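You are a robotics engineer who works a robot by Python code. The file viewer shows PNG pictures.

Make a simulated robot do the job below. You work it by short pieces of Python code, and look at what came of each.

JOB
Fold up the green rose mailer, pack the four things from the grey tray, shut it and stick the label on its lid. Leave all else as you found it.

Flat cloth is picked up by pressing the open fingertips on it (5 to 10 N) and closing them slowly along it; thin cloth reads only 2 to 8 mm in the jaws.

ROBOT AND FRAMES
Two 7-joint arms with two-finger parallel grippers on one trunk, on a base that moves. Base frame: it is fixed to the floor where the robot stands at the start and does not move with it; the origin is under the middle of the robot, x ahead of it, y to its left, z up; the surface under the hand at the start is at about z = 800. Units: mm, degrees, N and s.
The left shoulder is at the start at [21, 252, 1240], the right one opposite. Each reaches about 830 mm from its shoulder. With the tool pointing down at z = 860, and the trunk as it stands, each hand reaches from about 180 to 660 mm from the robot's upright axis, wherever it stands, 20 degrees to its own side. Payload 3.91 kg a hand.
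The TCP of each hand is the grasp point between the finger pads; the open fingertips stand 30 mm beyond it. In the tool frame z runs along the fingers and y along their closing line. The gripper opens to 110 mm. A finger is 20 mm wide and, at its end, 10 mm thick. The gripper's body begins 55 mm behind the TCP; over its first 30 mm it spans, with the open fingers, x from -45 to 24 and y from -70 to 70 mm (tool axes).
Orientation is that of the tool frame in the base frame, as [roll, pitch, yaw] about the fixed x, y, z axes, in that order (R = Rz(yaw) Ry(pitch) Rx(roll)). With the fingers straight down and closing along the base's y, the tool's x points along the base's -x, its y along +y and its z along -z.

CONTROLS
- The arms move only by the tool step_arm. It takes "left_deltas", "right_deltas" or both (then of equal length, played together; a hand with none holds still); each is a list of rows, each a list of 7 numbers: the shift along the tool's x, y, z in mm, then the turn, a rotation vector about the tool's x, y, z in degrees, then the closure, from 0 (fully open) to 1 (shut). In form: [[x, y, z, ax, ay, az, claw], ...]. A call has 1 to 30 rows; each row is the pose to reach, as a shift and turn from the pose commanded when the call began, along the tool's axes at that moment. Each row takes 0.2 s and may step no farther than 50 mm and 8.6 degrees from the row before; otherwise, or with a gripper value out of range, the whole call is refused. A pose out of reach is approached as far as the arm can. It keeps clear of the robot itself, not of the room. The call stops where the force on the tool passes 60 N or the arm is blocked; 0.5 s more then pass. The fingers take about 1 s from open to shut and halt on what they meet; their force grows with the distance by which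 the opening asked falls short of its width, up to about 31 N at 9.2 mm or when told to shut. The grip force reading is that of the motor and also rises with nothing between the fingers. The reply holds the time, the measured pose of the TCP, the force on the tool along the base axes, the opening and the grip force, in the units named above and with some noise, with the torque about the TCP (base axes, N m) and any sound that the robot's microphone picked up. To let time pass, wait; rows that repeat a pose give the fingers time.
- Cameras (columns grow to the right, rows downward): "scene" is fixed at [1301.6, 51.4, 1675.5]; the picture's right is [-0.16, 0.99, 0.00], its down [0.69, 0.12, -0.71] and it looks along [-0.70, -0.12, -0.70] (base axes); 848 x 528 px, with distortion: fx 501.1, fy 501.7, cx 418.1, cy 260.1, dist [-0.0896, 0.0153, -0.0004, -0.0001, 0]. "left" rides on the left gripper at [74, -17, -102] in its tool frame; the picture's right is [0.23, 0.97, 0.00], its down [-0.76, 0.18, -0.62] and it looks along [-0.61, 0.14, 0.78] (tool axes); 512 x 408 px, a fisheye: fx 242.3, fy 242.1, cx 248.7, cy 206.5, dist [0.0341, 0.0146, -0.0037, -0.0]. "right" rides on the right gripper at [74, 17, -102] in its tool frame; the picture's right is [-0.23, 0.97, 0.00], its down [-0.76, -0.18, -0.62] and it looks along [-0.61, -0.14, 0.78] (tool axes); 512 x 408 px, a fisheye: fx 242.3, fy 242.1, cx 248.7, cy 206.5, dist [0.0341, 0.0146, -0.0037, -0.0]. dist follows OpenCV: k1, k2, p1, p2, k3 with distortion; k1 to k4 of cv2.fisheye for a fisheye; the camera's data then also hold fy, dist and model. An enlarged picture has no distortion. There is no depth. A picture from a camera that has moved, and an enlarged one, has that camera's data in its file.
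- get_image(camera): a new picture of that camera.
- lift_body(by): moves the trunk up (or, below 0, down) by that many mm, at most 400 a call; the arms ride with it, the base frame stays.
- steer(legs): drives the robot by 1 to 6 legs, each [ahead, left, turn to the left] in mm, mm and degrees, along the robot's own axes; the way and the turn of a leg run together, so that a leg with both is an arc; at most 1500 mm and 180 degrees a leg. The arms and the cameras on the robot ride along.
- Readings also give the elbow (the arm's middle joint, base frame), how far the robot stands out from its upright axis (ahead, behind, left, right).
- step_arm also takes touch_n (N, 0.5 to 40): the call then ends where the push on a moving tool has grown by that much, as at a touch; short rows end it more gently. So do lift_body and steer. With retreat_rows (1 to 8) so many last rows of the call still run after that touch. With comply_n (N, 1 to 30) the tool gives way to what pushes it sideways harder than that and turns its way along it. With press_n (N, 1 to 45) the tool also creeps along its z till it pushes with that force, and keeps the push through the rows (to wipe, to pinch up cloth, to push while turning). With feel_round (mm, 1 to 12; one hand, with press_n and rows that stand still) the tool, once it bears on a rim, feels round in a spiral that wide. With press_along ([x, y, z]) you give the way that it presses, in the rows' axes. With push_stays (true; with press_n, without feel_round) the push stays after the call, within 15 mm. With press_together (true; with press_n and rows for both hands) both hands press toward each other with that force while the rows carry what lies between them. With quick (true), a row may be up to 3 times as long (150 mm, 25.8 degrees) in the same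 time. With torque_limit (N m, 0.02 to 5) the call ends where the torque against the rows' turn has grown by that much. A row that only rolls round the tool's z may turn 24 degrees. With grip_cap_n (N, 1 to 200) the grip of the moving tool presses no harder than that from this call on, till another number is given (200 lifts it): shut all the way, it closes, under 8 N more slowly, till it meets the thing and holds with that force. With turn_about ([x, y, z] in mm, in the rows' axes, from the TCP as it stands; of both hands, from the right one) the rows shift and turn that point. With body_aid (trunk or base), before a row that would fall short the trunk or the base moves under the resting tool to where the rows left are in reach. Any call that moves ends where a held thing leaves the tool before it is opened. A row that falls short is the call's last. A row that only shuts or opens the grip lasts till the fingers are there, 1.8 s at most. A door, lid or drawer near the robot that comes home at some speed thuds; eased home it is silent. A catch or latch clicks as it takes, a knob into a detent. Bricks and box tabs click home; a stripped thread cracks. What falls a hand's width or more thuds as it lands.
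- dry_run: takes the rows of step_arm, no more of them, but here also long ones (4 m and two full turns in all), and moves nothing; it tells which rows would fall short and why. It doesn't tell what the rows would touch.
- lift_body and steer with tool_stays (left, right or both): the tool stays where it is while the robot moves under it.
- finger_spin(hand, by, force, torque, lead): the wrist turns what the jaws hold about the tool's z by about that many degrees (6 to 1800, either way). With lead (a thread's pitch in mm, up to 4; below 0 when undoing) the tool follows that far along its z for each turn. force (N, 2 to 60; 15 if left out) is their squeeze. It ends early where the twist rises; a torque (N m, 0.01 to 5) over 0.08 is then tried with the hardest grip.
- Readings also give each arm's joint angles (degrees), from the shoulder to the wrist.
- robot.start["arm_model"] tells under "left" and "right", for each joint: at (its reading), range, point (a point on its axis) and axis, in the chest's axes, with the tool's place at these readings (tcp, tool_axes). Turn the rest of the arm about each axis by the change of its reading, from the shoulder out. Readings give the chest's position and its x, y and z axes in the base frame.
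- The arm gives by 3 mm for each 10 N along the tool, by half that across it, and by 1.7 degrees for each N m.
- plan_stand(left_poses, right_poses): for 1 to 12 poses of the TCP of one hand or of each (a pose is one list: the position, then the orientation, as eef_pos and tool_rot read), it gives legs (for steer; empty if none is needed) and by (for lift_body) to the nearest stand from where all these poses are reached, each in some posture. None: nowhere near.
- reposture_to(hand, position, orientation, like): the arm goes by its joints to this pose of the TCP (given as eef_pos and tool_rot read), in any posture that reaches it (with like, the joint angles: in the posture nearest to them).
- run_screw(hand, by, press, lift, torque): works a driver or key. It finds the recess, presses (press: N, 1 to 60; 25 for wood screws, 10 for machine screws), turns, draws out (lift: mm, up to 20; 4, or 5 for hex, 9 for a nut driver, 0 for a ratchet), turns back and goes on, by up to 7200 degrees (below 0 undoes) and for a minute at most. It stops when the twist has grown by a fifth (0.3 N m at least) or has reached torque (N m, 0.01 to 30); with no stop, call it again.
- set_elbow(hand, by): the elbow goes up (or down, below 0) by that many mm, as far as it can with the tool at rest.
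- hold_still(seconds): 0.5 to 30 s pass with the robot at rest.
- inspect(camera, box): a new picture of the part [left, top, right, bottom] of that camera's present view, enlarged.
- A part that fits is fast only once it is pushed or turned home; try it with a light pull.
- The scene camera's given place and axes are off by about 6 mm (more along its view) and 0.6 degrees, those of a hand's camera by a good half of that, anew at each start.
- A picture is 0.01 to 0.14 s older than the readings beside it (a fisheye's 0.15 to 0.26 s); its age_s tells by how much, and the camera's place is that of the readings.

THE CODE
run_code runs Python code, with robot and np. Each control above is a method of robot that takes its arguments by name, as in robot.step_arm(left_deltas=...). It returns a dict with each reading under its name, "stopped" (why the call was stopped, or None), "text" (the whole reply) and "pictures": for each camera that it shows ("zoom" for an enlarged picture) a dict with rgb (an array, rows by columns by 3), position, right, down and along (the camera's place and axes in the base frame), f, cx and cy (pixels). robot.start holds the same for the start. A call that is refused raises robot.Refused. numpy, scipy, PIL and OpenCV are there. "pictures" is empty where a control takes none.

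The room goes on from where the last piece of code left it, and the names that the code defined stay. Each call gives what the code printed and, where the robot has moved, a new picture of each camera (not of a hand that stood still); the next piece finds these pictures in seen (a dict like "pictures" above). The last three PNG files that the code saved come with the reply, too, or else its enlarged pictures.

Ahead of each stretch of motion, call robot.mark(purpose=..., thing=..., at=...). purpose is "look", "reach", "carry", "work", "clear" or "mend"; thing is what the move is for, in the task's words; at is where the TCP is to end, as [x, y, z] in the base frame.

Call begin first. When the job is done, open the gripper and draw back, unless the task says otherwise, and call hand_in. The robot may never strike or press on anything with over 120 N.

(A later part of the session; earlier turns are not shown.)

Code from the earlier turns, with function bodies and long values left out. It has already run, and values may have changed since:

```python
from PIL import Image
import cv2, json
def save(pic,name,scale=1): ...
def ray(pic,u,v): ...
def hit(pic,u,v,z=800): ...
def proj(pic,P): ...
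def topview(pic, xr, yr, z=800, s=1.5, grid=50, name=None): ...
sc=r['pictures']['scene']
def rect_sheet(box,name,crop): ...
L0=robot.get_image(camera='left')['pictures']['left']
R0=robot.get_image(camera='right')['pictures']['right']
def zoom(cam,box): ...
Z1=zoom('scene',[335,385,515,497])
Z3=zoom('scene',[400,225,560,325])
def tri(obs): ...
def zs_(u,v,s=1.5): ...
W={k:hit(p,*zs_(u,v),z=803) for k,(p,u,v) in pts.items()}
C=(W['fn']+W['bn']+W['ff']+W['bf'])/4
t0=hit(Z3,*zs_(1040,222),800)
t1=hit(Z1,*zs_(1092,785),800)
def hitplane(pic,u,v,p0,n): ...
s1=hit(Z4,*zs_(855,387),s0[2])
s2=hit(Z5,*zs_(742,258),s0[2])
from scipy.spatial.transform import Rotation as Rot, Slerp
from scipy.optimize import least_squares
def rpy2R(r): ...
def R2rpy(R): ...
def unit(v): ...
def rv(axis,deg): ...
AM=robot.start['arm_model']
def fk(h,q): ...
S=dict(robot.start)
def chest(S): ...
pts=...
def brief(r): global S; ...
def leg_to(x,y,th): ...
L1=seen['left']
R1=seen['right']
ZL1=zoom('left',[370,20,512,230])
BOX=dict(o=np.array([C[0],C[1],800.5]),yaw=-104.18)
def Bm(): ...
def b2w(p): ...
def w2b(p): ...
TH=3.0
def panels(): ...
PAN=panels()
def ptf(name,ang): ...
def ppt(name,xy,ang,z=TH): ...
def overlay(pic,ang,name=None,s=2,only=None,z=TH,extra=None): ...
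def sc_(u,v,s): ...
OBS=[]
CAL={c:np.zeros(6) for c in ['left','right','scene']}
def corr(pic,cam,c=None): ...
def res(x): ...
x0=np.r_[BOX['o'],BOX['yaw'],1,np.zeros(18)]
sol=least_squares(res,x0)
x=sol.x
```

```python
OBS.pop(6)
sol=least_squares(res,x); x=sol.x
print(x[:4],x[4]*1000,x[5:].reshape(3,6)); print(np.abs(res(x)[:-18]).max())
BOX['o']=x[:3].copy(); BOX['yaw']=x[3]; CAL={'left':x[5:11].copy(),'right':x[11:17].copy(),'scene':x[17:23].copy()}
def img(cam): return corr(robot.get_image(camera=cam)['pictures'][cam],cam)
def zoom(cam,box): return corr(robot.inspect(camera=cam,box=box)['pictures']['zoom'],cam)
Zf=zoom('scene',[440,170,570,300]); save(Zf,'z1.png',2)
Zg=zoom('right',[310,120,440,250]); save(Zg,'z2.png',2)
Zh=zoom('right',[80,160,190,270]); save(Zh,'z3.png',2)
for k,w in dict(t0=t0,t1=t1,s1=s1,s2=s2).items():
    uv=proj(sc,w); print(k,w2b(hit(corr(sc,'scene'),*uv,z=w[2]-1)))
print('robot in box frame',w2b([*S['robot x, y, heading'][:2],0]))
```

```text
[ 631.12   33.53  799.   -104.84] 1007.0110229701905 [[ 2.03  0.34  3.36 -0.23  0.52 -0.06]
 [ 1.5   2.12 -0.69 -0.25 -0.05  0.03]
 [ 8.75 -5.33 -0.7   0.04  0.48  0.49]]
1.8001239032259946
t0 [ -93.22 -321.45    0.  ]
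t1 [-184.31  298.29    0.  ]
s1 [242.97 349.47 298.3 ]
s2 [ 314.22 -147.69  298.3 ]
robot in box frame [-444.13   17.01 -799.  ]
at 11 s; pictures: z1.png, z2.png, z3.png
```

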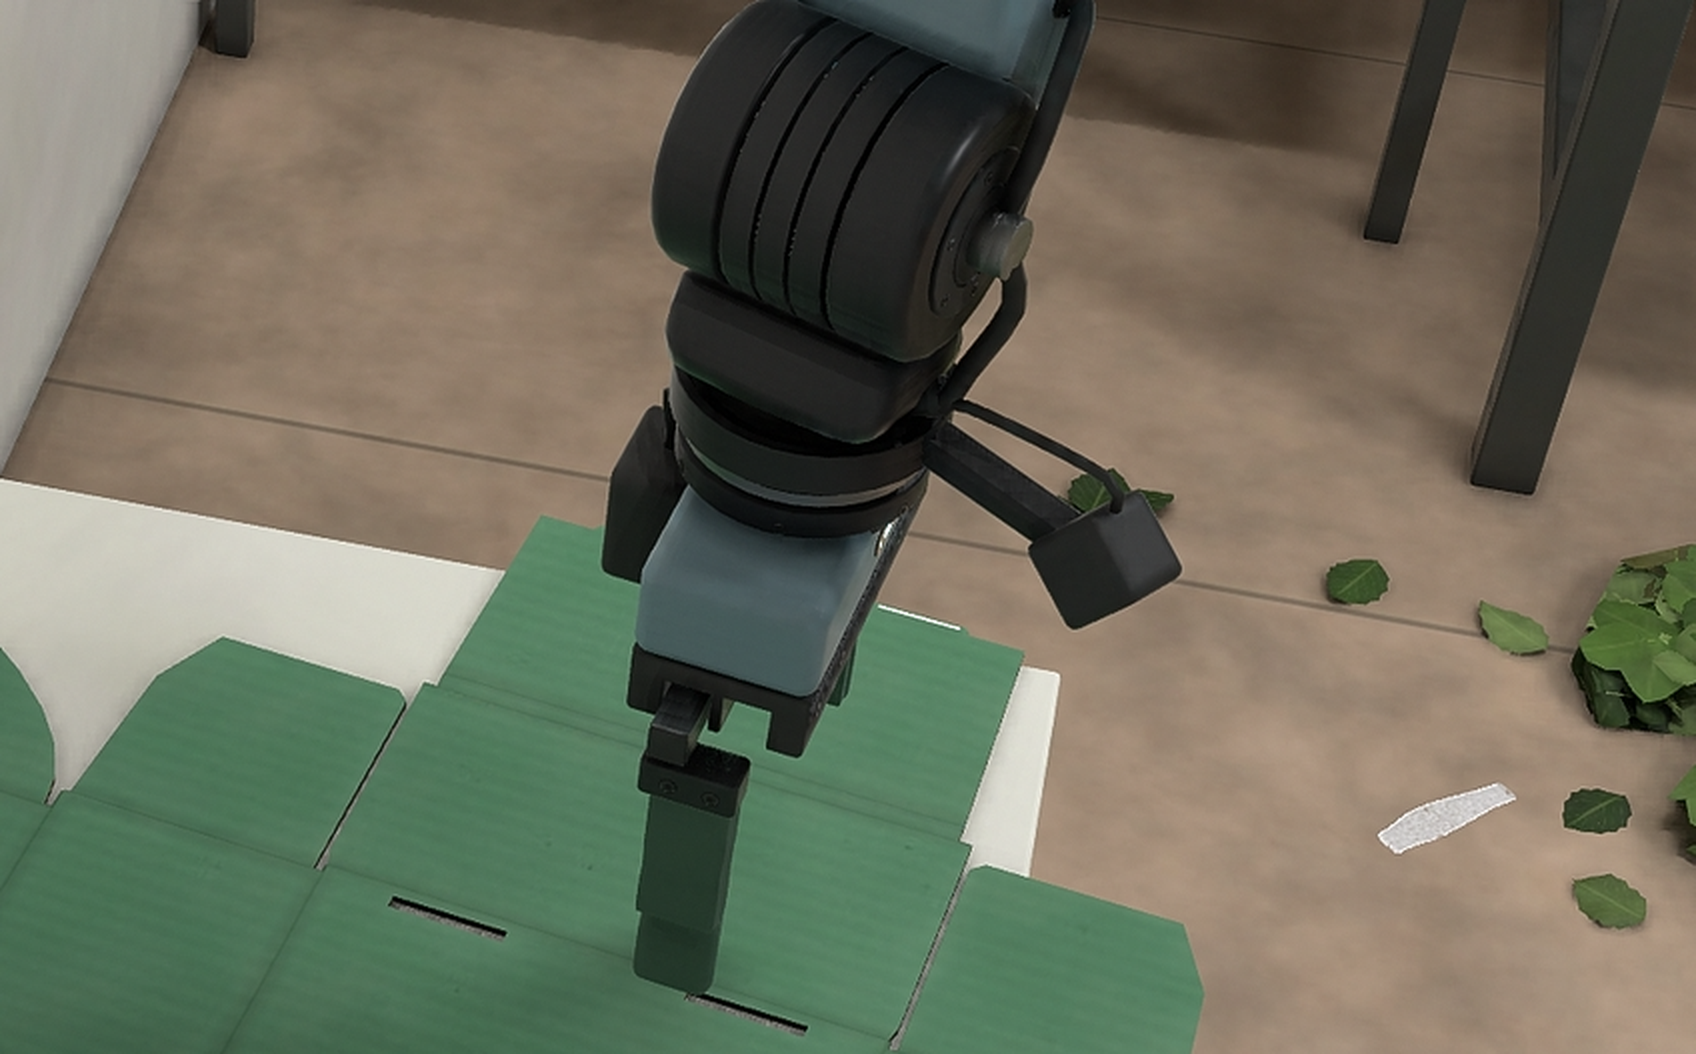

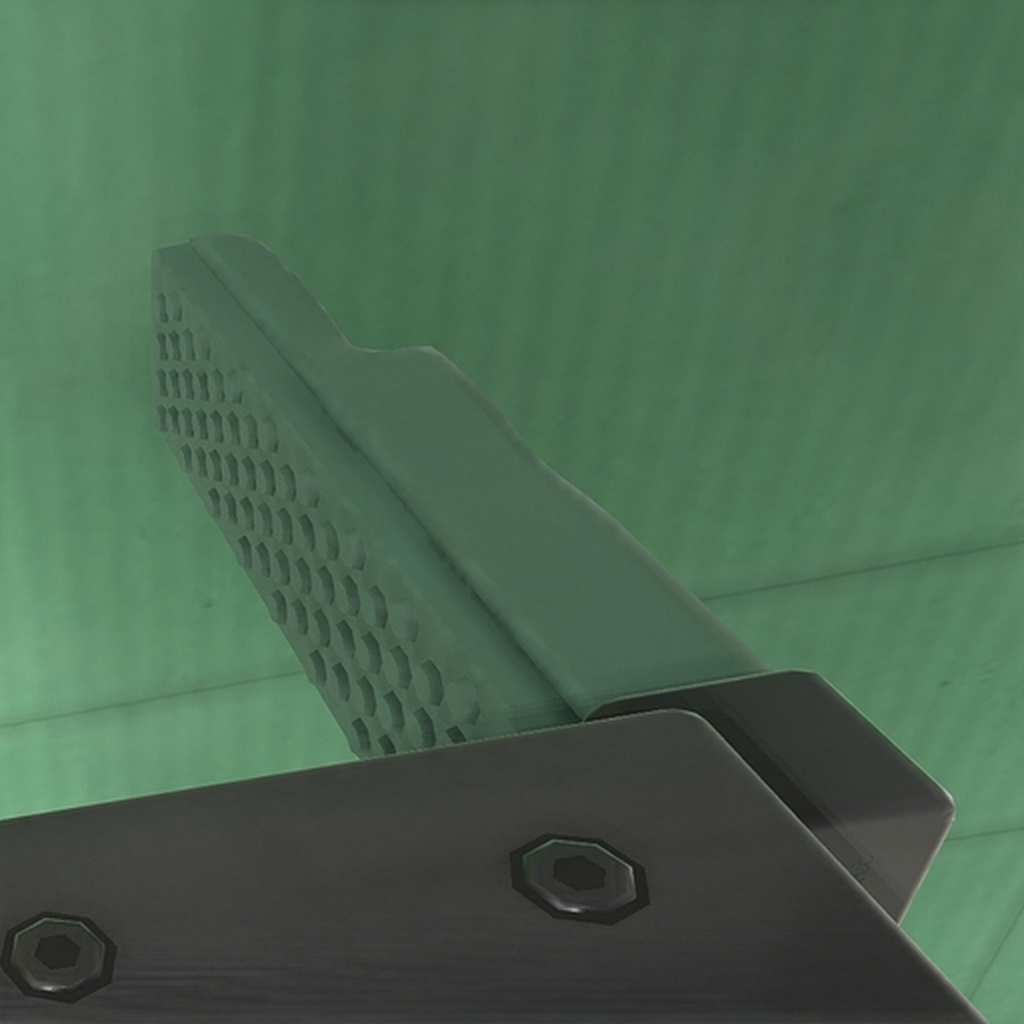

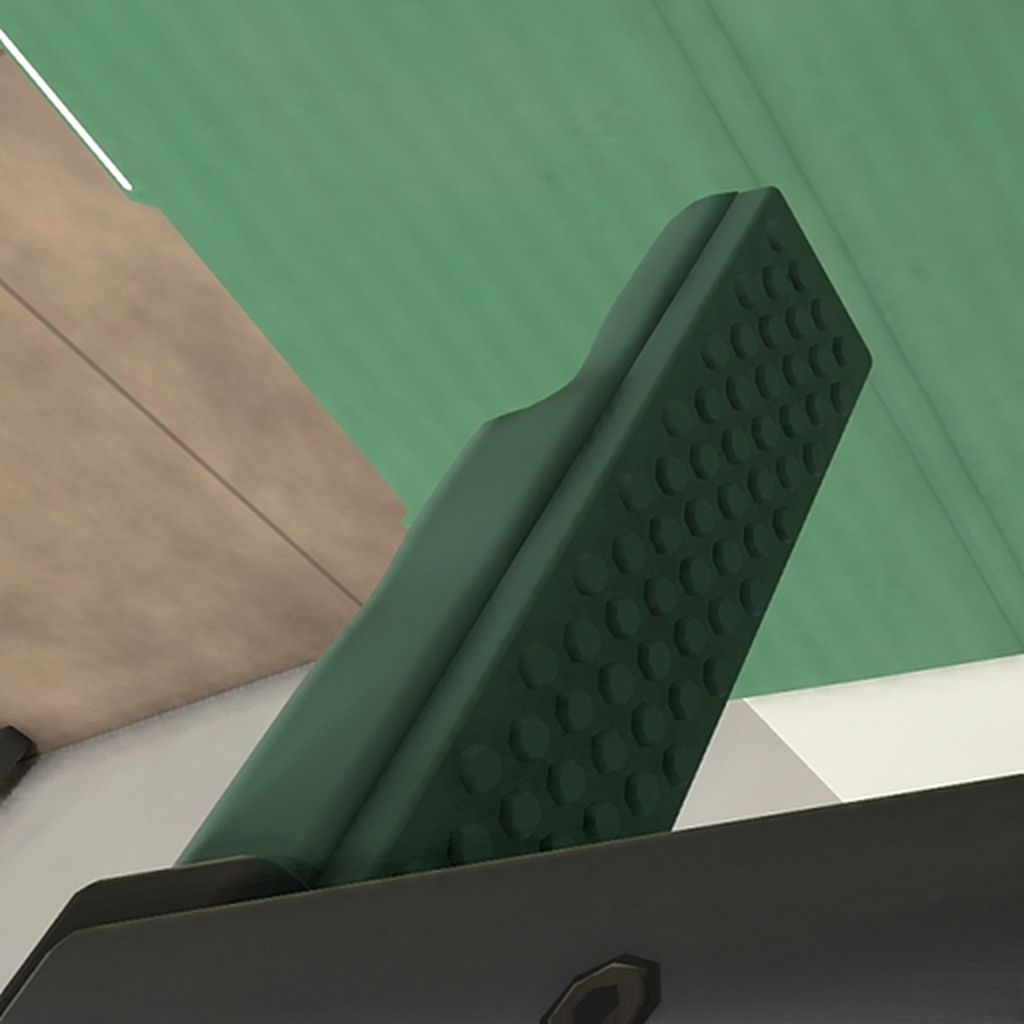

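```python
np.set_printoptions(precision=1)
KS=1.005
CMD={}
def meas(h): return np.array(S[h+'_eef_pos']),rpy2R(S[h+'_tool_rot'])
def sync(h,c=None):
    p,R=meas(h); CMD[h]=(p,R,(CMD[h][2] if h in CMD else 0.0) if c is None else c)
sync('left',0.0); sync('right',0.0)
def ori(z,xh=(-1,0,0)):
    z=unit(z); x=np.array(xh,float); x=unit(x-z*(x@z)); return np.array([x,np.cross(z,x),z]).T
DOWN=ori((0,0,-1))
def claw(w): return float(np.clip(1-w/110.,0,1))
def P_(pt,R,c,at=(0,0,0)):
    "pose in world from box-frame point pt, where the tool point 'at' is to be"
    return (b2w(np.array(pt,float)-R@np.array(at,float)),Bm()@R,c)
TIP=(0,0,30)
def ang(Ra,Rb): return np.degrees(np.linalg.norm(Rot.from_matrix(Ra.T@Rb).as_rotvec()))
def seg(a,b,v=35,w=8,n=None,at=(0,0,0)):
    at=np.array(at,float); pa=a[0]+a[1]@at; pb=b[0]+b[1]@at
    if n is None: n=max(1,int(np.ceil(max(np.linalg.norm(b[0]-a[0])/v,np.linalg.norm(pb-pa)/v,ang(a[1],b[1])/w,abs(b[2]-a[2])/0.26)-1e-6)))
    d=Rot.from_matrix(a[1].T@b[1]).as_rotvec(); out=[]
    for i in range(1,n+1):
        s=i/n; R=a[1]@Rot.from_rotvec(d*s).as_matrix(); out.append((pa+(pb-pa)*s-R@at,R,a[2]+(b[2]-a[2])*s))
    return out
def path(h,way,v=35,w=8,at=(0,0,0),start=None):
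    cur=CMD[h] if start is None else start; out=[]
    for q in way:
        vv=v
        if len(q)==4: vv=q[3]; q=q[:3]
        out+=seg(cur,q,vv,w,at=at); cur=q
    return out
def stretch(h,ps,n):
    "resample a dense path to n rows"
    al=[CMD[h]]+list(ps); out=[]
    for i in range(1,n+1):
        s=i/n*len(ps); k=min(int(s),len(ps)-1); f=s-k; a,b=al[k],al[k+1]
        d=Rot.from_matrix(a[1].T@b[1]).as_rotvec()
        out.append((a[0]+(b[0]-a[0])*f,a[1]@Rot.from_rotvec(d*f).as_matrix(),a[2]+(b[2]-a[2])*f))
    return out
def rows(h,ps,frm=None):
    p0,R0_,_=CMD[h] if frm is None else frm
    return [[float(v) for v in np.r_[R0_.T@(p-p0),np.degrees(Rot.from_matrix(R0_.T@R).as_rotvec()),np.clip(c,0,1)]] for p,R,c in ps]
def dry(left=None,right=None):
    kw={}
    n=max(len(left or []),len(right or []))
    for h,ps in (('left',left),('right',right)):
        if ps:
            if len(ps)!=n or n>30: ps=stretch(h,ps,min(n,30))
            kw[h+'_deltas']=rows(h,ps)
    r=robot.dry_run(**kw); print('DRY:',r['text']); return r
def status(r,hs=('left','right')):
    global S
    S=dict(S); S.update({k:v for k,v in r.items() if k!='pictures'})
    std=set(robot.start.keys())
    extra={k:v for k,v in r.items() if k not in std}
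    print('t=%.1f'%r.get('clock',0),'stopped:',r['stopped'],extra)
    for h in hs:
        p,R=meas(h); print('  ',h,'tcp(box)',w2b(p),'tip',w2b(p+30*R[:,2]),'F(box)',np.array(S[h+'_contact_force'])@Bm(),'w',S[h+'_width'],'g',S[h+'_grip_force'],'dev',(p-CMD[h][0])@Bm(),'%.1f'%ang(R,CMD[h][1]),'q',np.round(S[h+'_joint angles']))
def go(left=None,right=None,**kw):
    n=max(len(left or []),len(right or [])); P={}
    for h,ps in (('left',left),('right',right)):
        if ps: P[h]=ps if len(ps)==n else stretch(h,ps,n)
    k=int(np.ceil(n/30)); m=int(np.ceil(n/k))
    for i in range(0,n,m):
        r=robot.step_arm(**{h+'_deltas':rows(h,ps[i:i+m]) for h,ps in P.items()},**kw)
        for h,ps in P.items(): CMD[h]=ps[i:i+m][-1]
        status(r,tuple(P.keys()))
        if r['stopped']:
            for h in P: sync(h)
            break
    return r
def mark(purpose,thing,pose): robot.mark(purpose=purpose,thing=thing,at=[float(v) for v in (pose[0] if isinstance(pose,tuple) else pose)])
# --- gripper model for clearance checks
def _boxpts(lo,hi,st=6):
    ax=[np.linspace(l,h_,max(2,int(np.ceil((h_-l)/st))+1)) for l,h_ in zip(lo,hi)]
    G=np.stack(np.meshgrid(*ax,indexing='ij'),-1).reshape(-1,3)
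    m=np.zeros(len(G),bool)
    for i in range(3): m|=(G[:,i]==lo[i])|(G[:,i]==hi[i])
    return G[m]
def gparts(h,c):
    w=55*(1-c); sy=-17 if h=='left' else 17
    d={}
    for n,s in (('f+',1),('f-',-1)):
        q=np.vstack([_boxpts((-10,w,5),(10,w+10,30),3),_boxpts((-10,w,-55),(10,w+15,5),4)]); q[:,1]*=s; d[n]=q
    d['body']=_boxpts((-24,-66,-105),(24,66,-55)); d['side']=_boxpts((-45,-22,-115),(-24,22,-68))
    d['cam']=_boxpts((62,sy-18,-135),(104,sy+18,-92)); d['wrist']=_boxpts((-42,-42,-230),(42,42,-105),9)
    return d
from matplotlib.path import Path as MPath
def pdist(name,ang_,Q):
    R,t=ptf(name,ang_); q=(Q-t)@R; poly=np.array(PAN[name][3],float)
    dz=np.maximum(np.abs(q[:,2]-TH/2)-TH/2,0); inside=MPath(poly).contains_points(q[:,:2])
    de=np.full(len(q),1e9)
    for a,b in zip(poly,np.roll(poly,-1,0)):
        s=np.clip((q[:,:2]-a)@(b-a)/((b-a)@(b-a)),0,1); de=np.minimum(de,np.linalg.norm(q[:,:2]-a-s[:,None]*(b-a),axis=1))
    return np.hypot(dz,np.where(inside,0,de)).min()
T0=hit(corr(sc,'scene'),*proj(sc,t0),z=799); T1=hit(corr(sc,'scene'),*proj(sc,t1),z=799); TD=unit(T1-T0); TN=np.array([TD[1],-TD[0],0])
def clear(h,pose,ang_,lim=8):
    out=[]
    for n,q in gparts(h,pose[2]).items():
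        Qw=pose[0]+q@pose[1].T; Q=w2b(Qw)
        for pn in PAN:
            if pn.startswith('slot'): continue
            d=pdist(pn,ang_,Q)
            if d<lim: out.append('%s-%s %.0f'%(n,pn,d))
        a=(Qw-T0)@TD; dd=(Qw-T0)@TN
        dt=np.sqrt(np.maximum(-a,0)**2+np.maximum(-dd,0)**2+np.maximum(Q[:,2],0)**2).min()
        if dt<lim: out.append('%s-TABLE %.0f'%(n,dt))
        ds=np.sqrt(np.maximum(np.maximum(114-a,a-612),0)**2+np.maximum(425-dd,0)**2+np.maximum(286-Q[:,2],0)**2).min()
        if ds<30: out.append('%s-SHELF %.0f'%(n,ds))
    return out
Lp=path('left',[P_((-10,75,90),DOWN,0),P_((-10,70,39),DOWN,0)+(20,)])
Rf=ori((np.cos(np.radians(30)),np.sin(np.radians(30)),-1))
Rp=path('right',[P_((-215,-125,40),Rf,1,TIP)])
dry(Lp,Rp)
print(len(Lp),len(Rp),[clear('right',q,{}) for q in Rp])
dry(None,path('right',[P_((-215,-125,40),Rf,1,TIP),P_((-215,-125,-30),Rf,1,TIP),P_((-172,-115,-38),Rf,1,TIP),P_((-165,-115,40),Rf,1,TIP),P_((-80,-115,60),Rf,1,TIP)]))
```

```text
Traceback (most recent call last):
  File "code16", line 88, in <module>
    from matplotlib.path import Path as MPath
ModuleNotFoundError: No module named 'matplotlib'
at 11 s; pictures: none, as the robot has not moved
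```

```python
def inpoly(poly,q):
    ins=np.zeros(len(q),bool)
    for a,b in zip(poly,np.roll(poly,-1,0)):
        if a[1]==b[1]: continue
        ins^=((a[1]>q[:,1])!=(b[1]>q[:,1]))&(q[:,0]<(b[0]-a[0])*(q[:,1]-a[1])/(b[1]-a[1])+a[0])
    return ins
def pdist(name,ang_,Q):
    R,t=ptf(name,ang_); q=(Q-t)@R; poly=np.array(PAN[name][3],float)
    dz=np.maximum(np.abs(q[:,2]-TH/2)-TH/2,0); inside=inpoly(poly,q[:,:2])
    de=np.full(len(q),1e9)
    for a,b in zip(poly,np.roll(poly,-1,0)):
        s=np.clip((q[:,:2]-a)@(b-a)/((b-a)@(b-a)),0,1); de=np.minimum(de,np.linalg.norm(q[:,:2]-a-s[:,None]*(b-a),axis=1))
    return np.hypot(dz,np.where(inside,0,de)).min()
for n in PAN:
    par,hp,ax,poly=PAN[n]; PAN[n]=(par,None if hp is None else (hp[0]*KS,hp[1]*KS),ax,[(a*KS,b*KS) for a,b in poly])
T0=hit(corr(sc,'scene'),*proj(sc,t0),z=799); T1=hit(corr(sc,'scene'),*proj(sc,t1),z=799); TD=unit(T1-T0); TN=np.array([TD[1],-TD[0],0])
def clear(h,pose,ang_,lim=8):
    out=[]
    for n,q in gparts(h,pose[2]).items():
        Qw=pose[0]+q@pose[1].T; Q=w2b(Qw)
        for pn in PAN:
            if pn.startswith('slot'): continue
            d=pdist(pn,ang_,Q)
            if d<lim: out.append('%s-%s %.0f'%(n,pn,d))
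        a=(Qw-T0)@TD; dd=(Qw-T0)@TN
        dt=np.sqrt(np.maximum(-a,0)**2+np.maximum(-dd,0)**2+np.maximum(Q[:,2],0)**2).min()
        if dt<lim: out.append('%s-TABLE %.0f'%(n,dt))
        ds=np.sqrt(np.maximum(np.maximum(114-a,a-612),0)**2+np.maximum(425-dd,0)**2+np.maximum(286-Q[:,2],0)**2).min()
        if ds<30: out.append('%s-SHELF %.0f'%(n,ds))
    return out
Lp=path('left',[P_((-10,75,90),DOWN,0),P_((-10,70,39),DOWN,0)+(20,)])
Rf=ori((np.cos(np.radians(30)),np.sin(np.radians(30)),-1))
Rp=path('right',[P_((-215,-125,40),Rf,1,TIP)])
dry(Lp,Rp)
print(len(Lp),len(Rp),[clear('right',q,{}) for q in Rp])
dry(None,path('right',[P_((-215,-125,40),Rf,1,TIP),P_((-215,-125,-30),Rf,1,TIP),P_((-172,-115,-38),Rf,1,TIP),P_((-165,-115,40),Rf,1,TIP),P_((-80,-115,60),Rf,1,TIP)]))
```

```text
DRY: right hand would fall short: row 7, 8, 9, 10 (row 7: joint 5 at its end (1 is at the shoulder); short by 9.0 mm and 2.0 degrees; another posture of the arm reaches the last pose; with body_aid the robot looks for a place from which the rows are in reach)
10 6 [[], [], [], [], [], []]
DRY: right hand would fall short: row 5, 6, 7, 8, 9, 10, 11, 12, 13, 14, 15, 16 (row 5: joint 4, 5 at its end (1 is at the shoulder); short by 33.0 mm and 8.0 degrees; another posture of the arm reaches the last pose; with body_aid the robot looks for a place from which the rows are in reach)
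at 11 s; pictures: scene
```

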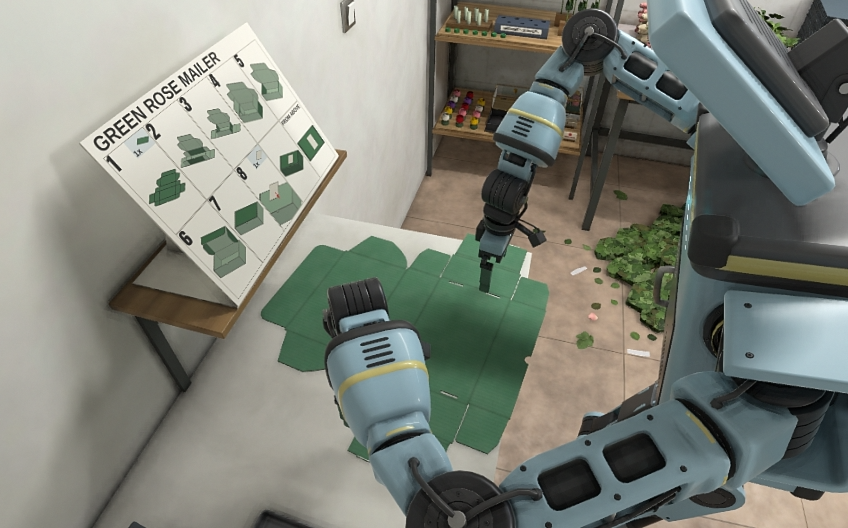

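```python
def ik(h,pose,q0,wq=0.02,elb=None,ch=None):
    cp,cR=chest(S) if ch is None else ch
    pt=cR.T@(pose[0]-cp); Rt=cR.T@pose[1]; rg=np.array(AM[h]['range']); q0=np.clip(np.array(q0,float),rg[:,0]+1,rg[:,1]-1)
    def f(q):
        p,R,pp=fk(h,q); e=[*(p-pt),*(np.degrees(Rot.from_matrix(Rt.T@R).as_rotvec())*3),*((q-q0)*wq)]
        if elb is not None: e.append(((cp+cR@pp[3])[2]-elb)*0.05)
        return e
    s=least_squares(f,q0,bounds=(rg[:,0],rg[:,1]),xtol=1e-4,ftol=1e-4); p,R,pp=fk(h,s.x)
    return s.x,np.linalg.norm(p-pt)+ang(R,Rt),w2b(cp+cR@pp[3])
def tiltY(deg): # right hand pointing left and down
    return rv([1,0,0],deg)@DOWN
tests={'front pre':P_((-215,-125,40),Rf,1,TIP),'front low':P_((-172,-115,-38),Rf,1,TIP),'front end':P_((-80,-115,60),Rf,1,TIP),
'down side':P_((-20,-160,40),DOWN,1),'left45':P_((-20,-320,0),tiltY(45),1,TIP),'left80':P_((-20,-160,60),tiltY(80),1,TIP),
'scoop':P_((210,-165,40),rv([0,1,0],-20)@tiltY(10),0),'lid45':P_((170,-180,130),rv([0,1,0],-45)@tiltY(60),0),'lid110':P_((-10,-180,130),rv([0,1,0],-110)@tiltY(60),0)}
for k,q in tests.items():
    for q0 in ([60,50,-80,100,70,-60,50],[60,50,-80,100,-110,60,-130]):
        qq,e,el=ik('right',q,q0); print('%10s'%k,np.round(qq),'%.0f'%e,np.round(el))
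```

```text
front pre [ 17.  58. -77. 144. -23. -61. 101.] 0 [-405. -503.  240.]
 front pre [ -37.    1.   -9.  144. -164.   54. -172.] 1 [-657. -235.  202.]
 front low [ 11.  48. -65. 126. -19. -48.  95.] 0 [-422. -467.  199.]
 front low [ -26.    3.  -11.  126. -164.   46. -170.] 0 [-608. -245.  162.]
 front end [ 33.  50. -65. 133.   6. -60.  88.] 0 [-334. -477.  227.]
 front end [  -5.   10.  -14.  133. -164.   70. -153.] 3 [-492. -286.  118.]
 down side [ 71.  37. -84.  99.  63. -81.  63.] 0 [-182. -415.  293.]
 down side [  71.   37.  -84.   99. -117.   81. -117.] 0 [-182. -415.  293.]
    left45 [ 45.  56. -53.  74. 114. -68.  -8.] 0 [-302. -502.  278.]
    left45 [  29.   47.  -23.   81.  -90.   79. -172.] 18 [-332. -474.  224.]
    left80 [ 32.  38. -33.  74. 127. -74. -11.] 0 [-310. -428.  192.]
    left80 [  24.   14.    5.   81.  -90.   97. -172.] 19 [-332. -322.  131.]
     scoop [ 77.  17. -78.  46.  69. -53.  26.] 0 [-128. -311.  303.]
     scoop [  77.   17.  -78.   46. -111.   53. -154.] 0 [-128. -311.  303.]
     lid45 [ 55.  28. -36.  58. 110. -59. -40.] 0 [-202. -379.  235.]
     lid45 [  65.   43.  -67.   84.  -90.   26. -172.] 43 [-212. -447.  289.]
    lid110 [ 46.  56. -77.  93.  28.  45.   6.] 0 [-304. -498.  270.]
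    lid110 [  44.   56.  -73.   93. -155.  -44. -172.] 0 [-309. -497.  265.]
at 11 s; pictures: none, as the robot has not moved
```

```python
def dirv(tilt,yaw): t,y=np.radians([tilt,yaw]); return np.array([np.sin(t)*np.cos(y),np.sin(t)*np.sin(y),-np.cos(t)])
Rf=ori(dirv(55,35),(0,0,-1))
pre=P_((-235,-135,25),Rf,1,TIP)
qq,e,el=ik('right',pre,[30,45,-70,120,20,-50,80]); print(qq,e,el)
cp,cR=chest(S); qa=np.array(S['right_joint angles'])
for s in np.linspace(0,1,9):
    p,R,pp=fk('right',qa+(qq-qa)*s); pose=(cp+cR@p,cR@R,0); print(w2b(pose[0]+30*pose[1][:,2]),np.round(pose[1][:,2]@Bm(),2),clear('right',pose,{},20))
for t in [(-215,-125,-30),(-170,-115,-35),(-165,-115,40),(-80,-115,60)]:
    print(t,*ik('right',P_(t,Rf,1,TIP),qq))
```

```text
[  9.8  63.5 -78.1 136.8 -48.2 -45.4  77.8] 0.015249486553620309 [-429.7 -521.1  265.8]
[ -37.6 -138.6   81.5] [-0. -0. -1.] []
[-128.1  -54.9   45. ] [-0.2  0.3 -0.9] []
[-193.2   10.9   50.8] [-0.3  0.6 -0.7] []
[-224.1   50.7   74.5] [-0.2  0.8 -0.5] []
[-226.3   60.8   94. ] [-0.   1.  -0.3] []
[-214.6   41.9   96.6] [ 0.2  0.9 -0.2] []
[-205.3   -1.7   80.6] [ 0.4  0.8 -0.3] []
[-210.7  -63.3   53. ] [ 0.6  0.7 -0.4] []
[-235. -135.   25.] [ 0.7  0.5 -0.6] []
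(-215, -125, -30) [ 11.5  56.6 -77.3 124.9 -49.6 -40.4  81.2] 0.0025080696147909464 [-424.1 -498.2  233. ]
(-170, -115, -35) [ 18.3  53.4 -77.  121.6 -40.7 -38.6  77.1] 0.0030262063748226005 [-398.  -486.8  220.8]
(-165, -115, 40) [ 23.   58.9 -77.3 136.  -29.  -46.3  68.4] 0.006315980622268481 [-385.  -507.   248.4]
(-80, -115, 60) [ 38.9  56.9 -77.4 130.9 -10.5 -43.7  63.2] 0.011797362581296923 [-329.5 -500.6  258.8]
at 11 s; pictures: none, as the robot has not moved
```

```python
def repost(h,pose,like):
    r=robot.reposture_to(hand=h,position=[float(v) for v in pose[0]],orientation=[float(v) for v in R2rpy(pose[1])],like=[float(v) for v in like])
    CMD[h]=(pose[0],pose[1],CMD[h][2]); status(r,(h,)); return r
mark('reach','front wall of the mailer',pre)
r=repost('right',pre,qq)
print(S['chest position'],S['left_eef_pos'])
```

```text
t=16.3 stopped: None {}
   right tcp(box) [-255.9 -148.1   42.5] tip [-235.7 -134.1   25.3] F(box) [-0.1  1.5 -0.1] w 109.6 g 0.1 dev [-0.7  1.   0.3] 0.2 q [ 11.  64. -80. 137. -49. -46.  79.]
[758.5, 454.0, 1243.6] [883.4, -86.2, 978.2]
at 16 s; pictures: scene, right
```

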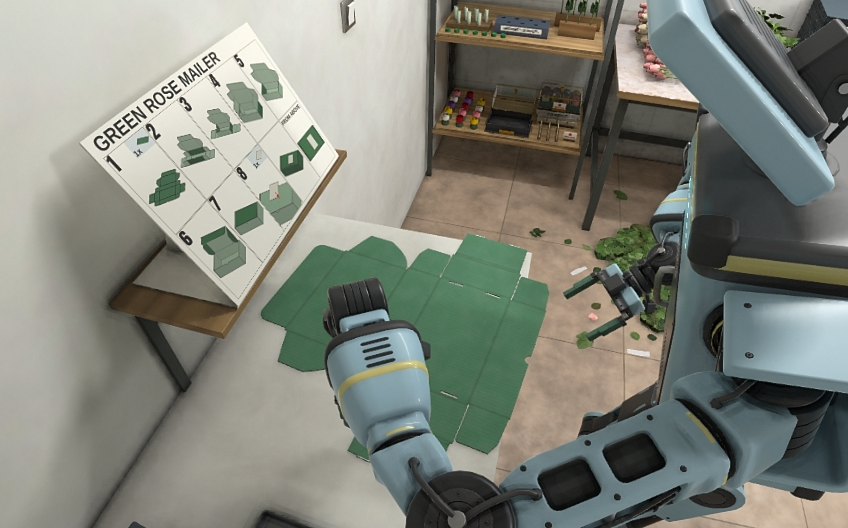

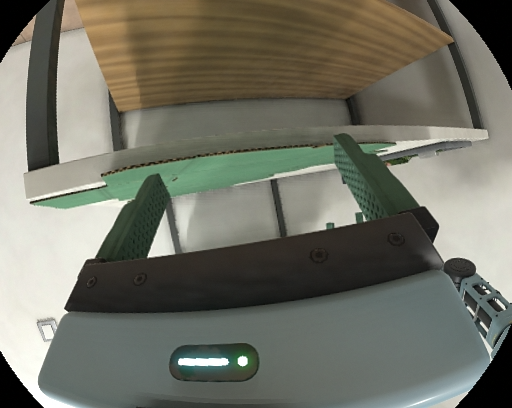

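```python
sync('left')
Lp=path('left',[P_((-5,95,85),DOWN,0),P_((-10,70,50),DOWN,0),P_((-10,70,40),DOWN,0)])
Rp=path('right',[P_((-228,-130,-30),Rf,1,TIP)])
dry(Lp,Rp)
mark('reach','floor panel of the mailer',Lp[-1])
r=go(Lp,Rp)
r=go([CMD['left']]*3,press_n=14,push_stays=True); print(r['text'])
```

```text
DRY: every row is in reach
t=18.7 stopped: None {"left joints allow a turn about the tool's z of": [250.0, -140.0], "right joints allow a turn about the tool's z of": [240.0, -280.0]}
   left tcp(box) [-8.2 73.4 37. ] tip [-8.2 73.5  7. ] F(box) [-0.5  0.3  0.7] w 110.1 g 0.1 dev [ 1.8  3.4 -3. ] 0.2 q [ 74.  20. -88.  88.  63. -82.  71.]
   right tcp(box) [-247.4 -145.3  -12. ] tip [-227.2 -131.3  -29.2] F(box) [ 0.5 -0.6  0.2] w 0.0 g 21.4 dev [ 0.7 -1.2  0.8] 0.3 q [ 10.  58. -78. 125. -53. -41.  84.]
t=19.5 stopped: None {'left_mean force': [2.0, 0.88, 8.42], 'left_still pressing with': 14, 'right_mean force': [-0.01, 0.01, -0.14], "left joints allow a turn about the tool's z of": [250.0, -140.0]}
   left tcp(box) [-8.2 72.7 34.4] tip [-8.1 72.7  4.4] F(box) [-1.6  4.6 16.6] w 109.6 g 0.0 dev [ 1.8  2.7 -5.6] 0.3 q [ 73.  20. -88.  88.  63. -81.  70.]
clock: 19.5
left_eef_pos: [703.5, 22.8, 833.4]
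left_tool_rot: [-180.0, 0.1, 74.9]
left_contact_force: [4.9, 0.4, 16.6]
left_mean force: [2.0, 0.88, 8.42]
left_still pressing with: 14
left_ft_torque: [0.04, 0.01, 0.06]
left_width: 109.6
left_grip_force: 0.0
left_joint angles: [73.1, 19.6, -88.1, 87.8, 62.7, -81.2, 70.5]
left_elbow: [1000.4, 72.1, 1082.7]
right_eef_pos: [554.7, 311.6, 785.5]
right_tool_rot: [-179.8, 55.1, 110.0]
right_contact_force: [-0.8, -0.3, 0.1]
right_mean force: [-0.01, 0.01, -0.14]
right_ft_torque: [-0.02, -0.03, -0.02]
right_width: 0.0
right_grip_force: 21.0
right_joint angles: [10.0, 58.0, -78.0, 125.2, -53.4, -40.9, 84.3]
right_elbow: [255.4, 578.8, 1036.1]
left joints allow a turn about the tool's z of: [250.0, -140.0]
trunk travel left (down, up): [-493.0, 22.0]
robot x, y, heading: [761.2, 458.6, -105.6]
stands out: [479.0, 280.0, 399.0, 586.0]
chest position: [760.2, 455.4, 1244.5]
chest axes: [[-0.2645, -0.9405, -0.2131], [0.9627, -0.2707, -0.0002], [-0.0575, -0.2052, 0.977]]
at 20 s; pictures: scene, right, left
```

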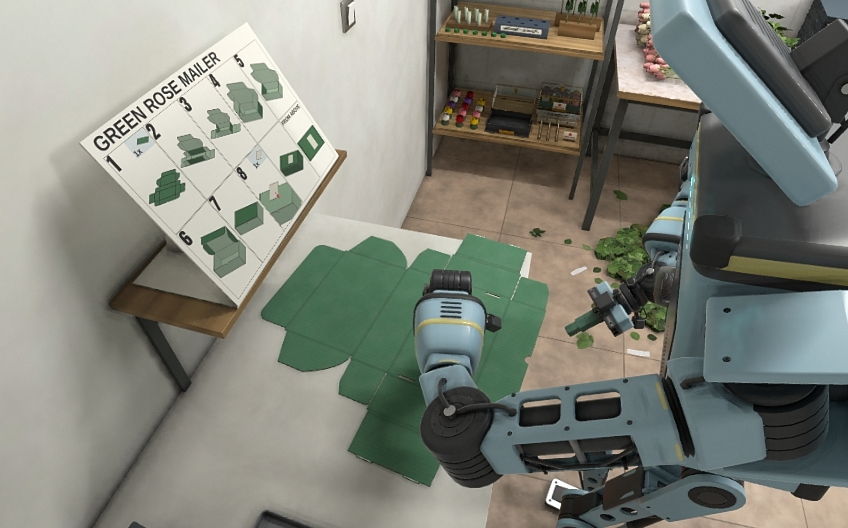

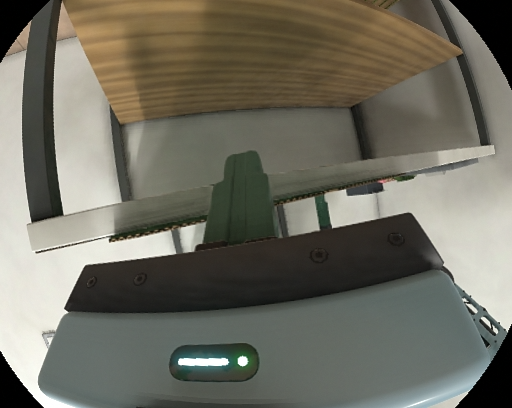

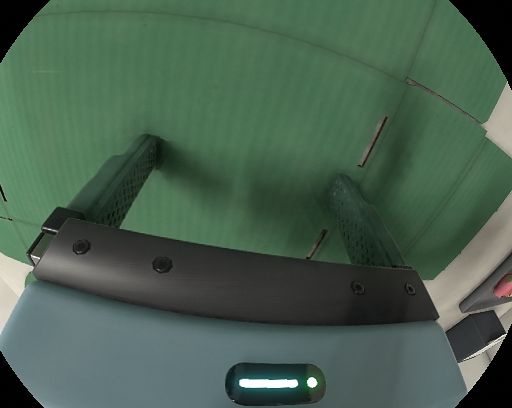

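```python
BOX['o'][2]=800.3
sync('left')
p,R,c=CMD['left']; d=Bm()@np.array([-19,-15,0])
Lp=seg(CMD['left'],(p+d,R,c),n=4)+[(p+d,R,c)]*2
mark('work','mailer blank, slid clear of the shelf',Lp[-1])
r=go(Lp,press_n=16,push_stays=True)
BOX['o']=BOX['o']+d
sc2=img('scene'); L2=img('left')
overlay(sc2,{},'z1.png',2); overlay(L2,{},'z2.png',2.5);
```

```text
t=20.9 stopped: None {'left_mean force': [2.55, -5.14, 14.11], 'left_still pressing with': 16, 'right_mean force': [0.32, -0.19, 0.01], "left joints allow a turn about the tool's z of": [250.0, -140.0]}
   left tcp(box) [-23.7  57.9  32.4] tip [-23.5  57.9   2.4] F(box) [ 3.9  4.3 15. ] w 109.7 g 0.0 dev [ 3.5  0.2 -0.7] 0.2 q [ 72.  19. -88.  90.  61. -82.  74.]
at 21 s; pictures: scene, left, z1.png, z2.png
```

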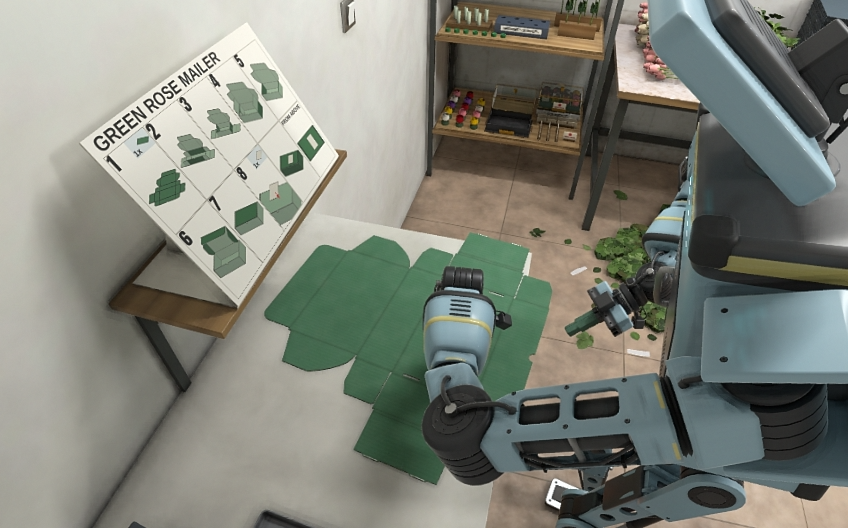

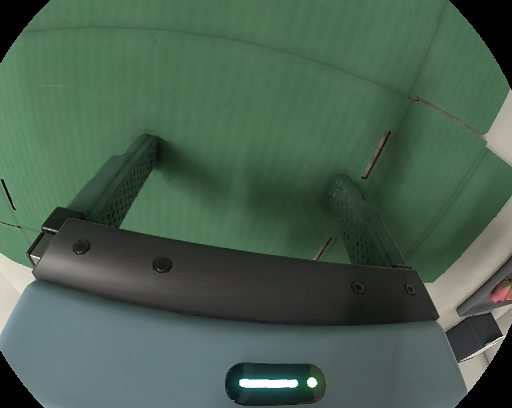

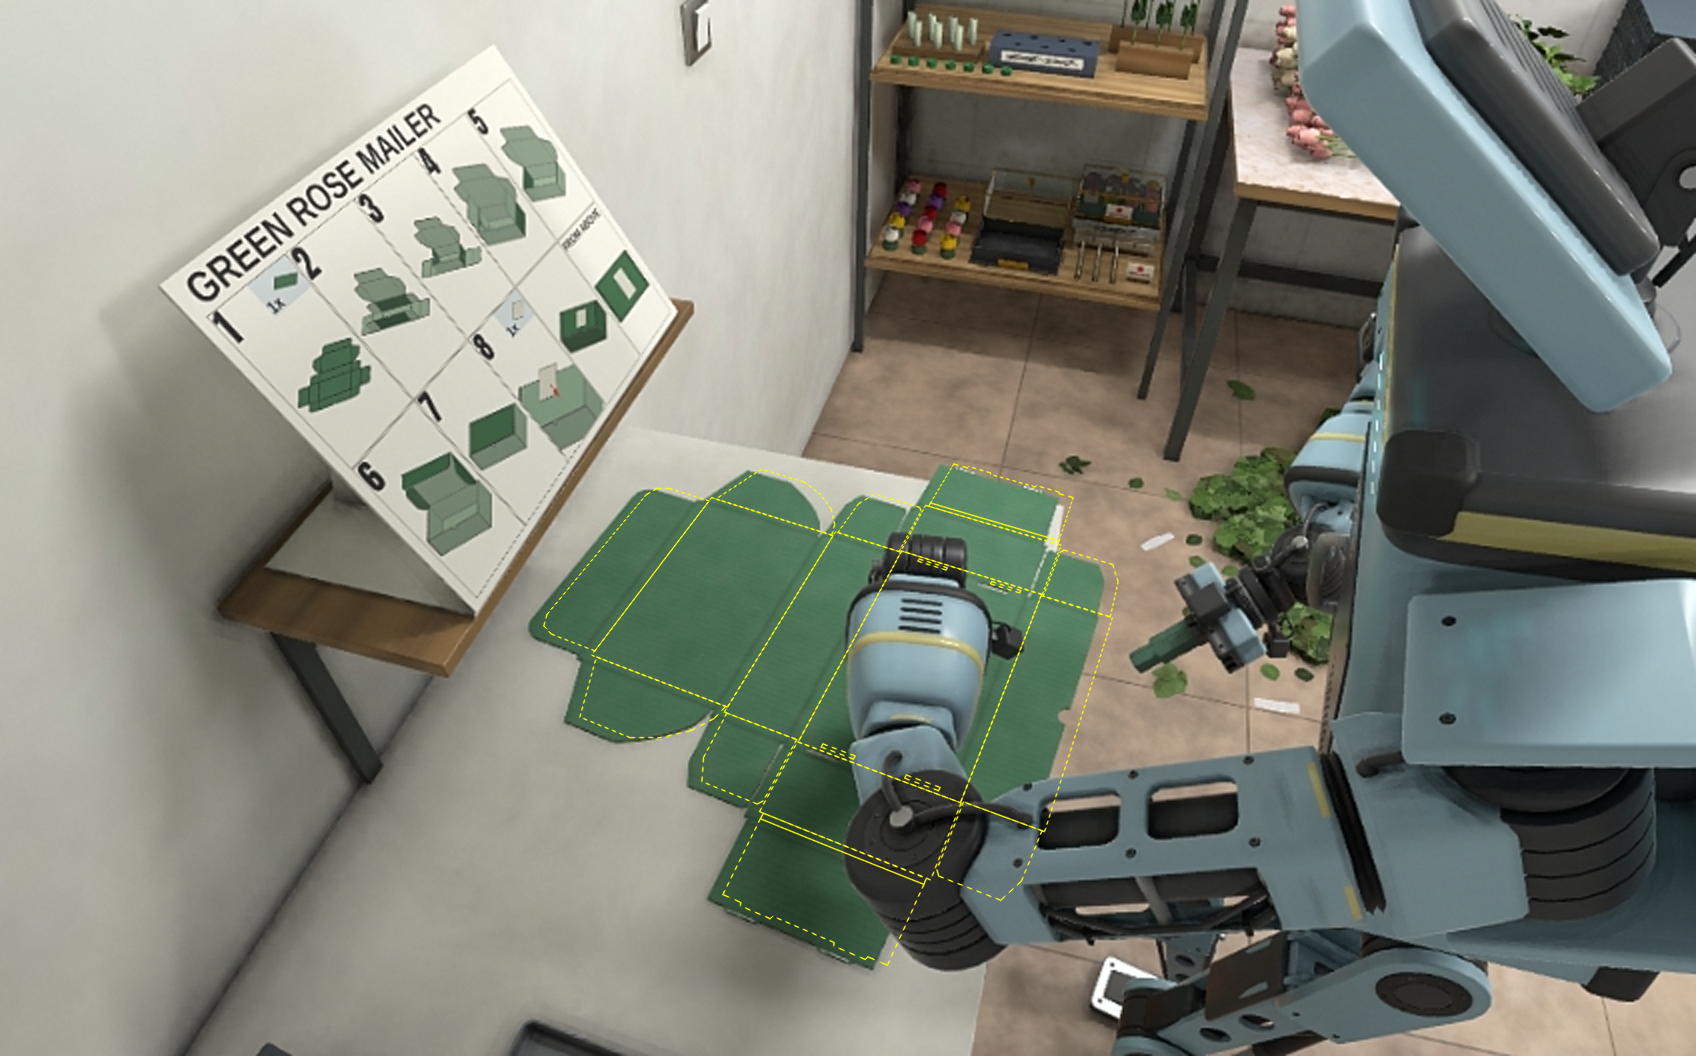

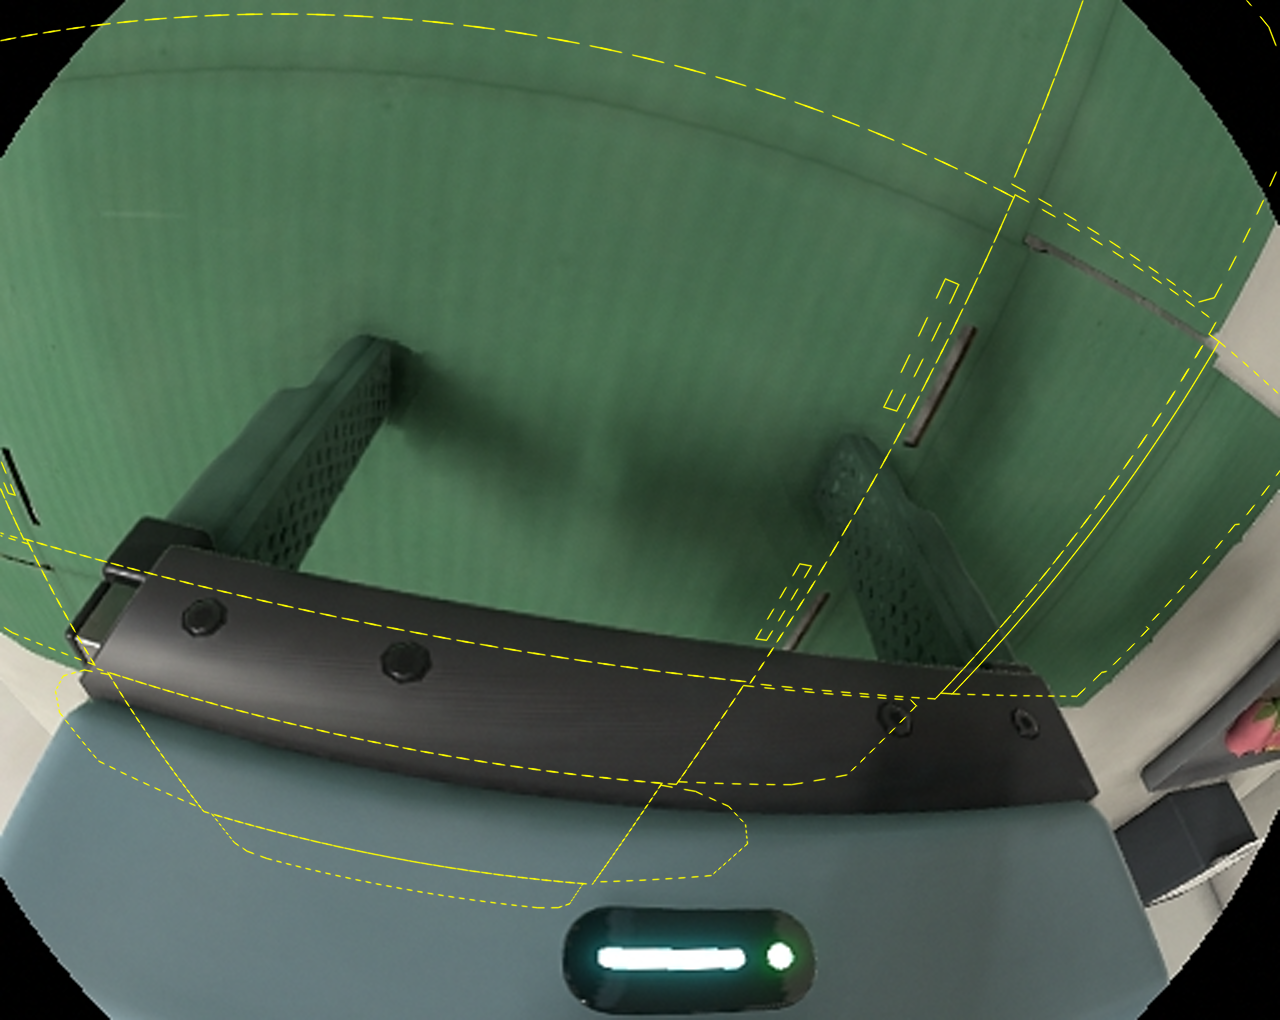

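```python
ANG={}
def fit(obs,free=(),pose=True,show=True):
    "obs: (pic,panel,xy,uv[,z]); xy in unscaled blank coordinates"
    def f(x):
        a=dict(ANG); a.update(dict(zip(free,x[3:]))); Rb=rv([0,0,1],x[2]); o=np.array([x[0],x[1],BOX['o'][2]]); out=[]
        for ob in obs:
            pic,pn,xy,uv=ob[:4]; P=o+Rb@ppt(pn,np.array(xy)*KS,a,ob[4] if len(ob)>4 else TH)
            dist=np.linalg.norm(P-pic['position']); out+=list((proj(pic,P)-uv)*dist/pic['f'])
        out+=list((x[:3]-x0[:3])*(0.01 if pose else 100)); return np.array(out)
    x0=np.r_[BOX['o'][:2],BOX['yaw'],[ANG.get(n,0) for n in free]]
    s=least_squares(f,x0); x=s.x
    dd=w2b([x[0],x[1],BOX['o'][2]])
    if show: print('shift',dd[:2],'dyaw %.2f'%(x[2]-BOX['yaw']),dict(zip(free,np.round(x[3:],1))),'res mm',np.linalg.norm(f(x)[:-3].reshape(-1,2),axis=1))
    BOX['o'][:2]=x[:2]; BOX['yaw']=x[2]; ANG.update(dict(zip(free,x[3:])))
fit([(L2,'base',(-45.25,140.5),sc_(941,387,2.5)),(L2,'base',(-87,146),sc_(1030,241,2.5)),(L2,'oL',(-87.7,233),sc_(1218,358,2.5)),
 (sc2,'iL',(80.5,322),sc_(708,899,2)),(sc2,'iL',(-80.5,322),sc_(874,968,2)),(sc2,'wL',(308.2,211.5),sc_(565,719,2)),(sc2,'wL',(246.3,211.5),sc_(619,741,2)),(sc2,'beL',(154.5,226.5),sc_(688,786,2)),(sc2,'iR',(80.5,-322),sc_(941,464,2)),(sc2,'feR',(-153,-226.5),sc_(1099,566,2))])
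print('table corner',w2b(T0),w2b(T1), 'left',w2b(S['left_eef_pos']),'right',w2b(S['right_eef_pos']))
def edgeX(Y): a,b=w2b(T0),w2b(T1); return a[0]+(b[0]-a[0])*(Y-a[1])/(b[1]-a[1])
print(edgeX(-110))
# front-wall lift path
way=[(-185,-115,-42),(-160,-110,-38),(-158,-110,-10),(-152,-110,20),(-138,-110,42),(-118,-110,55),(-98,-110,60),(-86,-110,60)]
def wallang(h,pose,name,ang_,lo,hi,step=1):
    Q=np.vstack([w2b(pose[0]+q@pose[1].T) for n,q in gparts(h,pose[2]).items() if n[0]=='f'])
    for a in np.arange(hi,lo,-step):
        if pdist(name,{**ang_,name:a},Q)<0.8: return a
    return None
for t in way:
    q=P_(t,Rf,1,TIP); a=wallang('right',q,'front',{},-1,150); print(t,a,clear('right',q,{'front':a or 0},10))
```

```text
shift [10.7  9. ] dyaw 0.35 {} res mm [2.9 2.9 1.8 1.  1.4 2.8 2.6 0.4 2.1 2.3]
table corner [ -86.9 -314.9   -1.3] [-174.2  305.4   -1.3] left [-15.   64.1  32.4] right [-240.6 -138.2  -14.5]
-115.69676804115029
(-185, -115, -42) None []
(-160, -110, -38) None ['f--front 6', 'f--feR 10']
(-158, -110, -10) 13 ['f+-front 5', 'f--front 0', 'f--feR 9']
(-152, -110, 20) 33 ['f+-front 6', 'f--front 1']
(-138, -110, 42) 52 ['f+-front 5', 'f--front 0']
(-118, -110, 55) 73 ['f+-front 5', 'f--front 0']
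(-98, -110, 60) 91 ['f+-front 6', 'f--front 0']
(-86, -110, 60) 102 ['f+-front 6', 'f--front 1']
at 21 s; pictures: none, as the robot has not moved
```

```python
way=[(-190,-118,-42),(-160,-110,-38),(-158,-110,-10),(-152,-110,20),(-138,-110,42),(-118,-110,55),(-102,-110,60),(-90,-110,60)]
Rp=path('right',[P_(t,Rf,1,TIP) for t in way],v=22); Rp+= [Rp[-1]]*4
dry(None,Rp)
mark('work','front wall of the mailer',Rp[-1])
r=go(None,Rp); print(np.array(r['right_mean force'])@Bm(), np.array(r['left_mean force'])@Bm())
```

```text
DRY: every row is in reach
t=24.6 stopped: None {'left_mean force': [0.66, -4.7, 16.28], 'left_still pressing with': 16, 'right_mean force': [-1.25, 4.69, -3.56], "right joints allow a turn about the tool's z of": [210.0, -280.0]}
   right tcp(box) [-112.9 -124.4   76.9] tip [ -92.8 -110.4   59.6] F(box) [-4.  -2.1 -3. ] w 0.0 g 21.3 dev [-2.8 -0.3 -0.3] 0.3 q [ 35.  58. -76. 133. -12. -44.  63.]
[-4.2 -2.4 -3.6] [ 4.4  1.8 16.3]
at 25 s; pictures: scene, right
```

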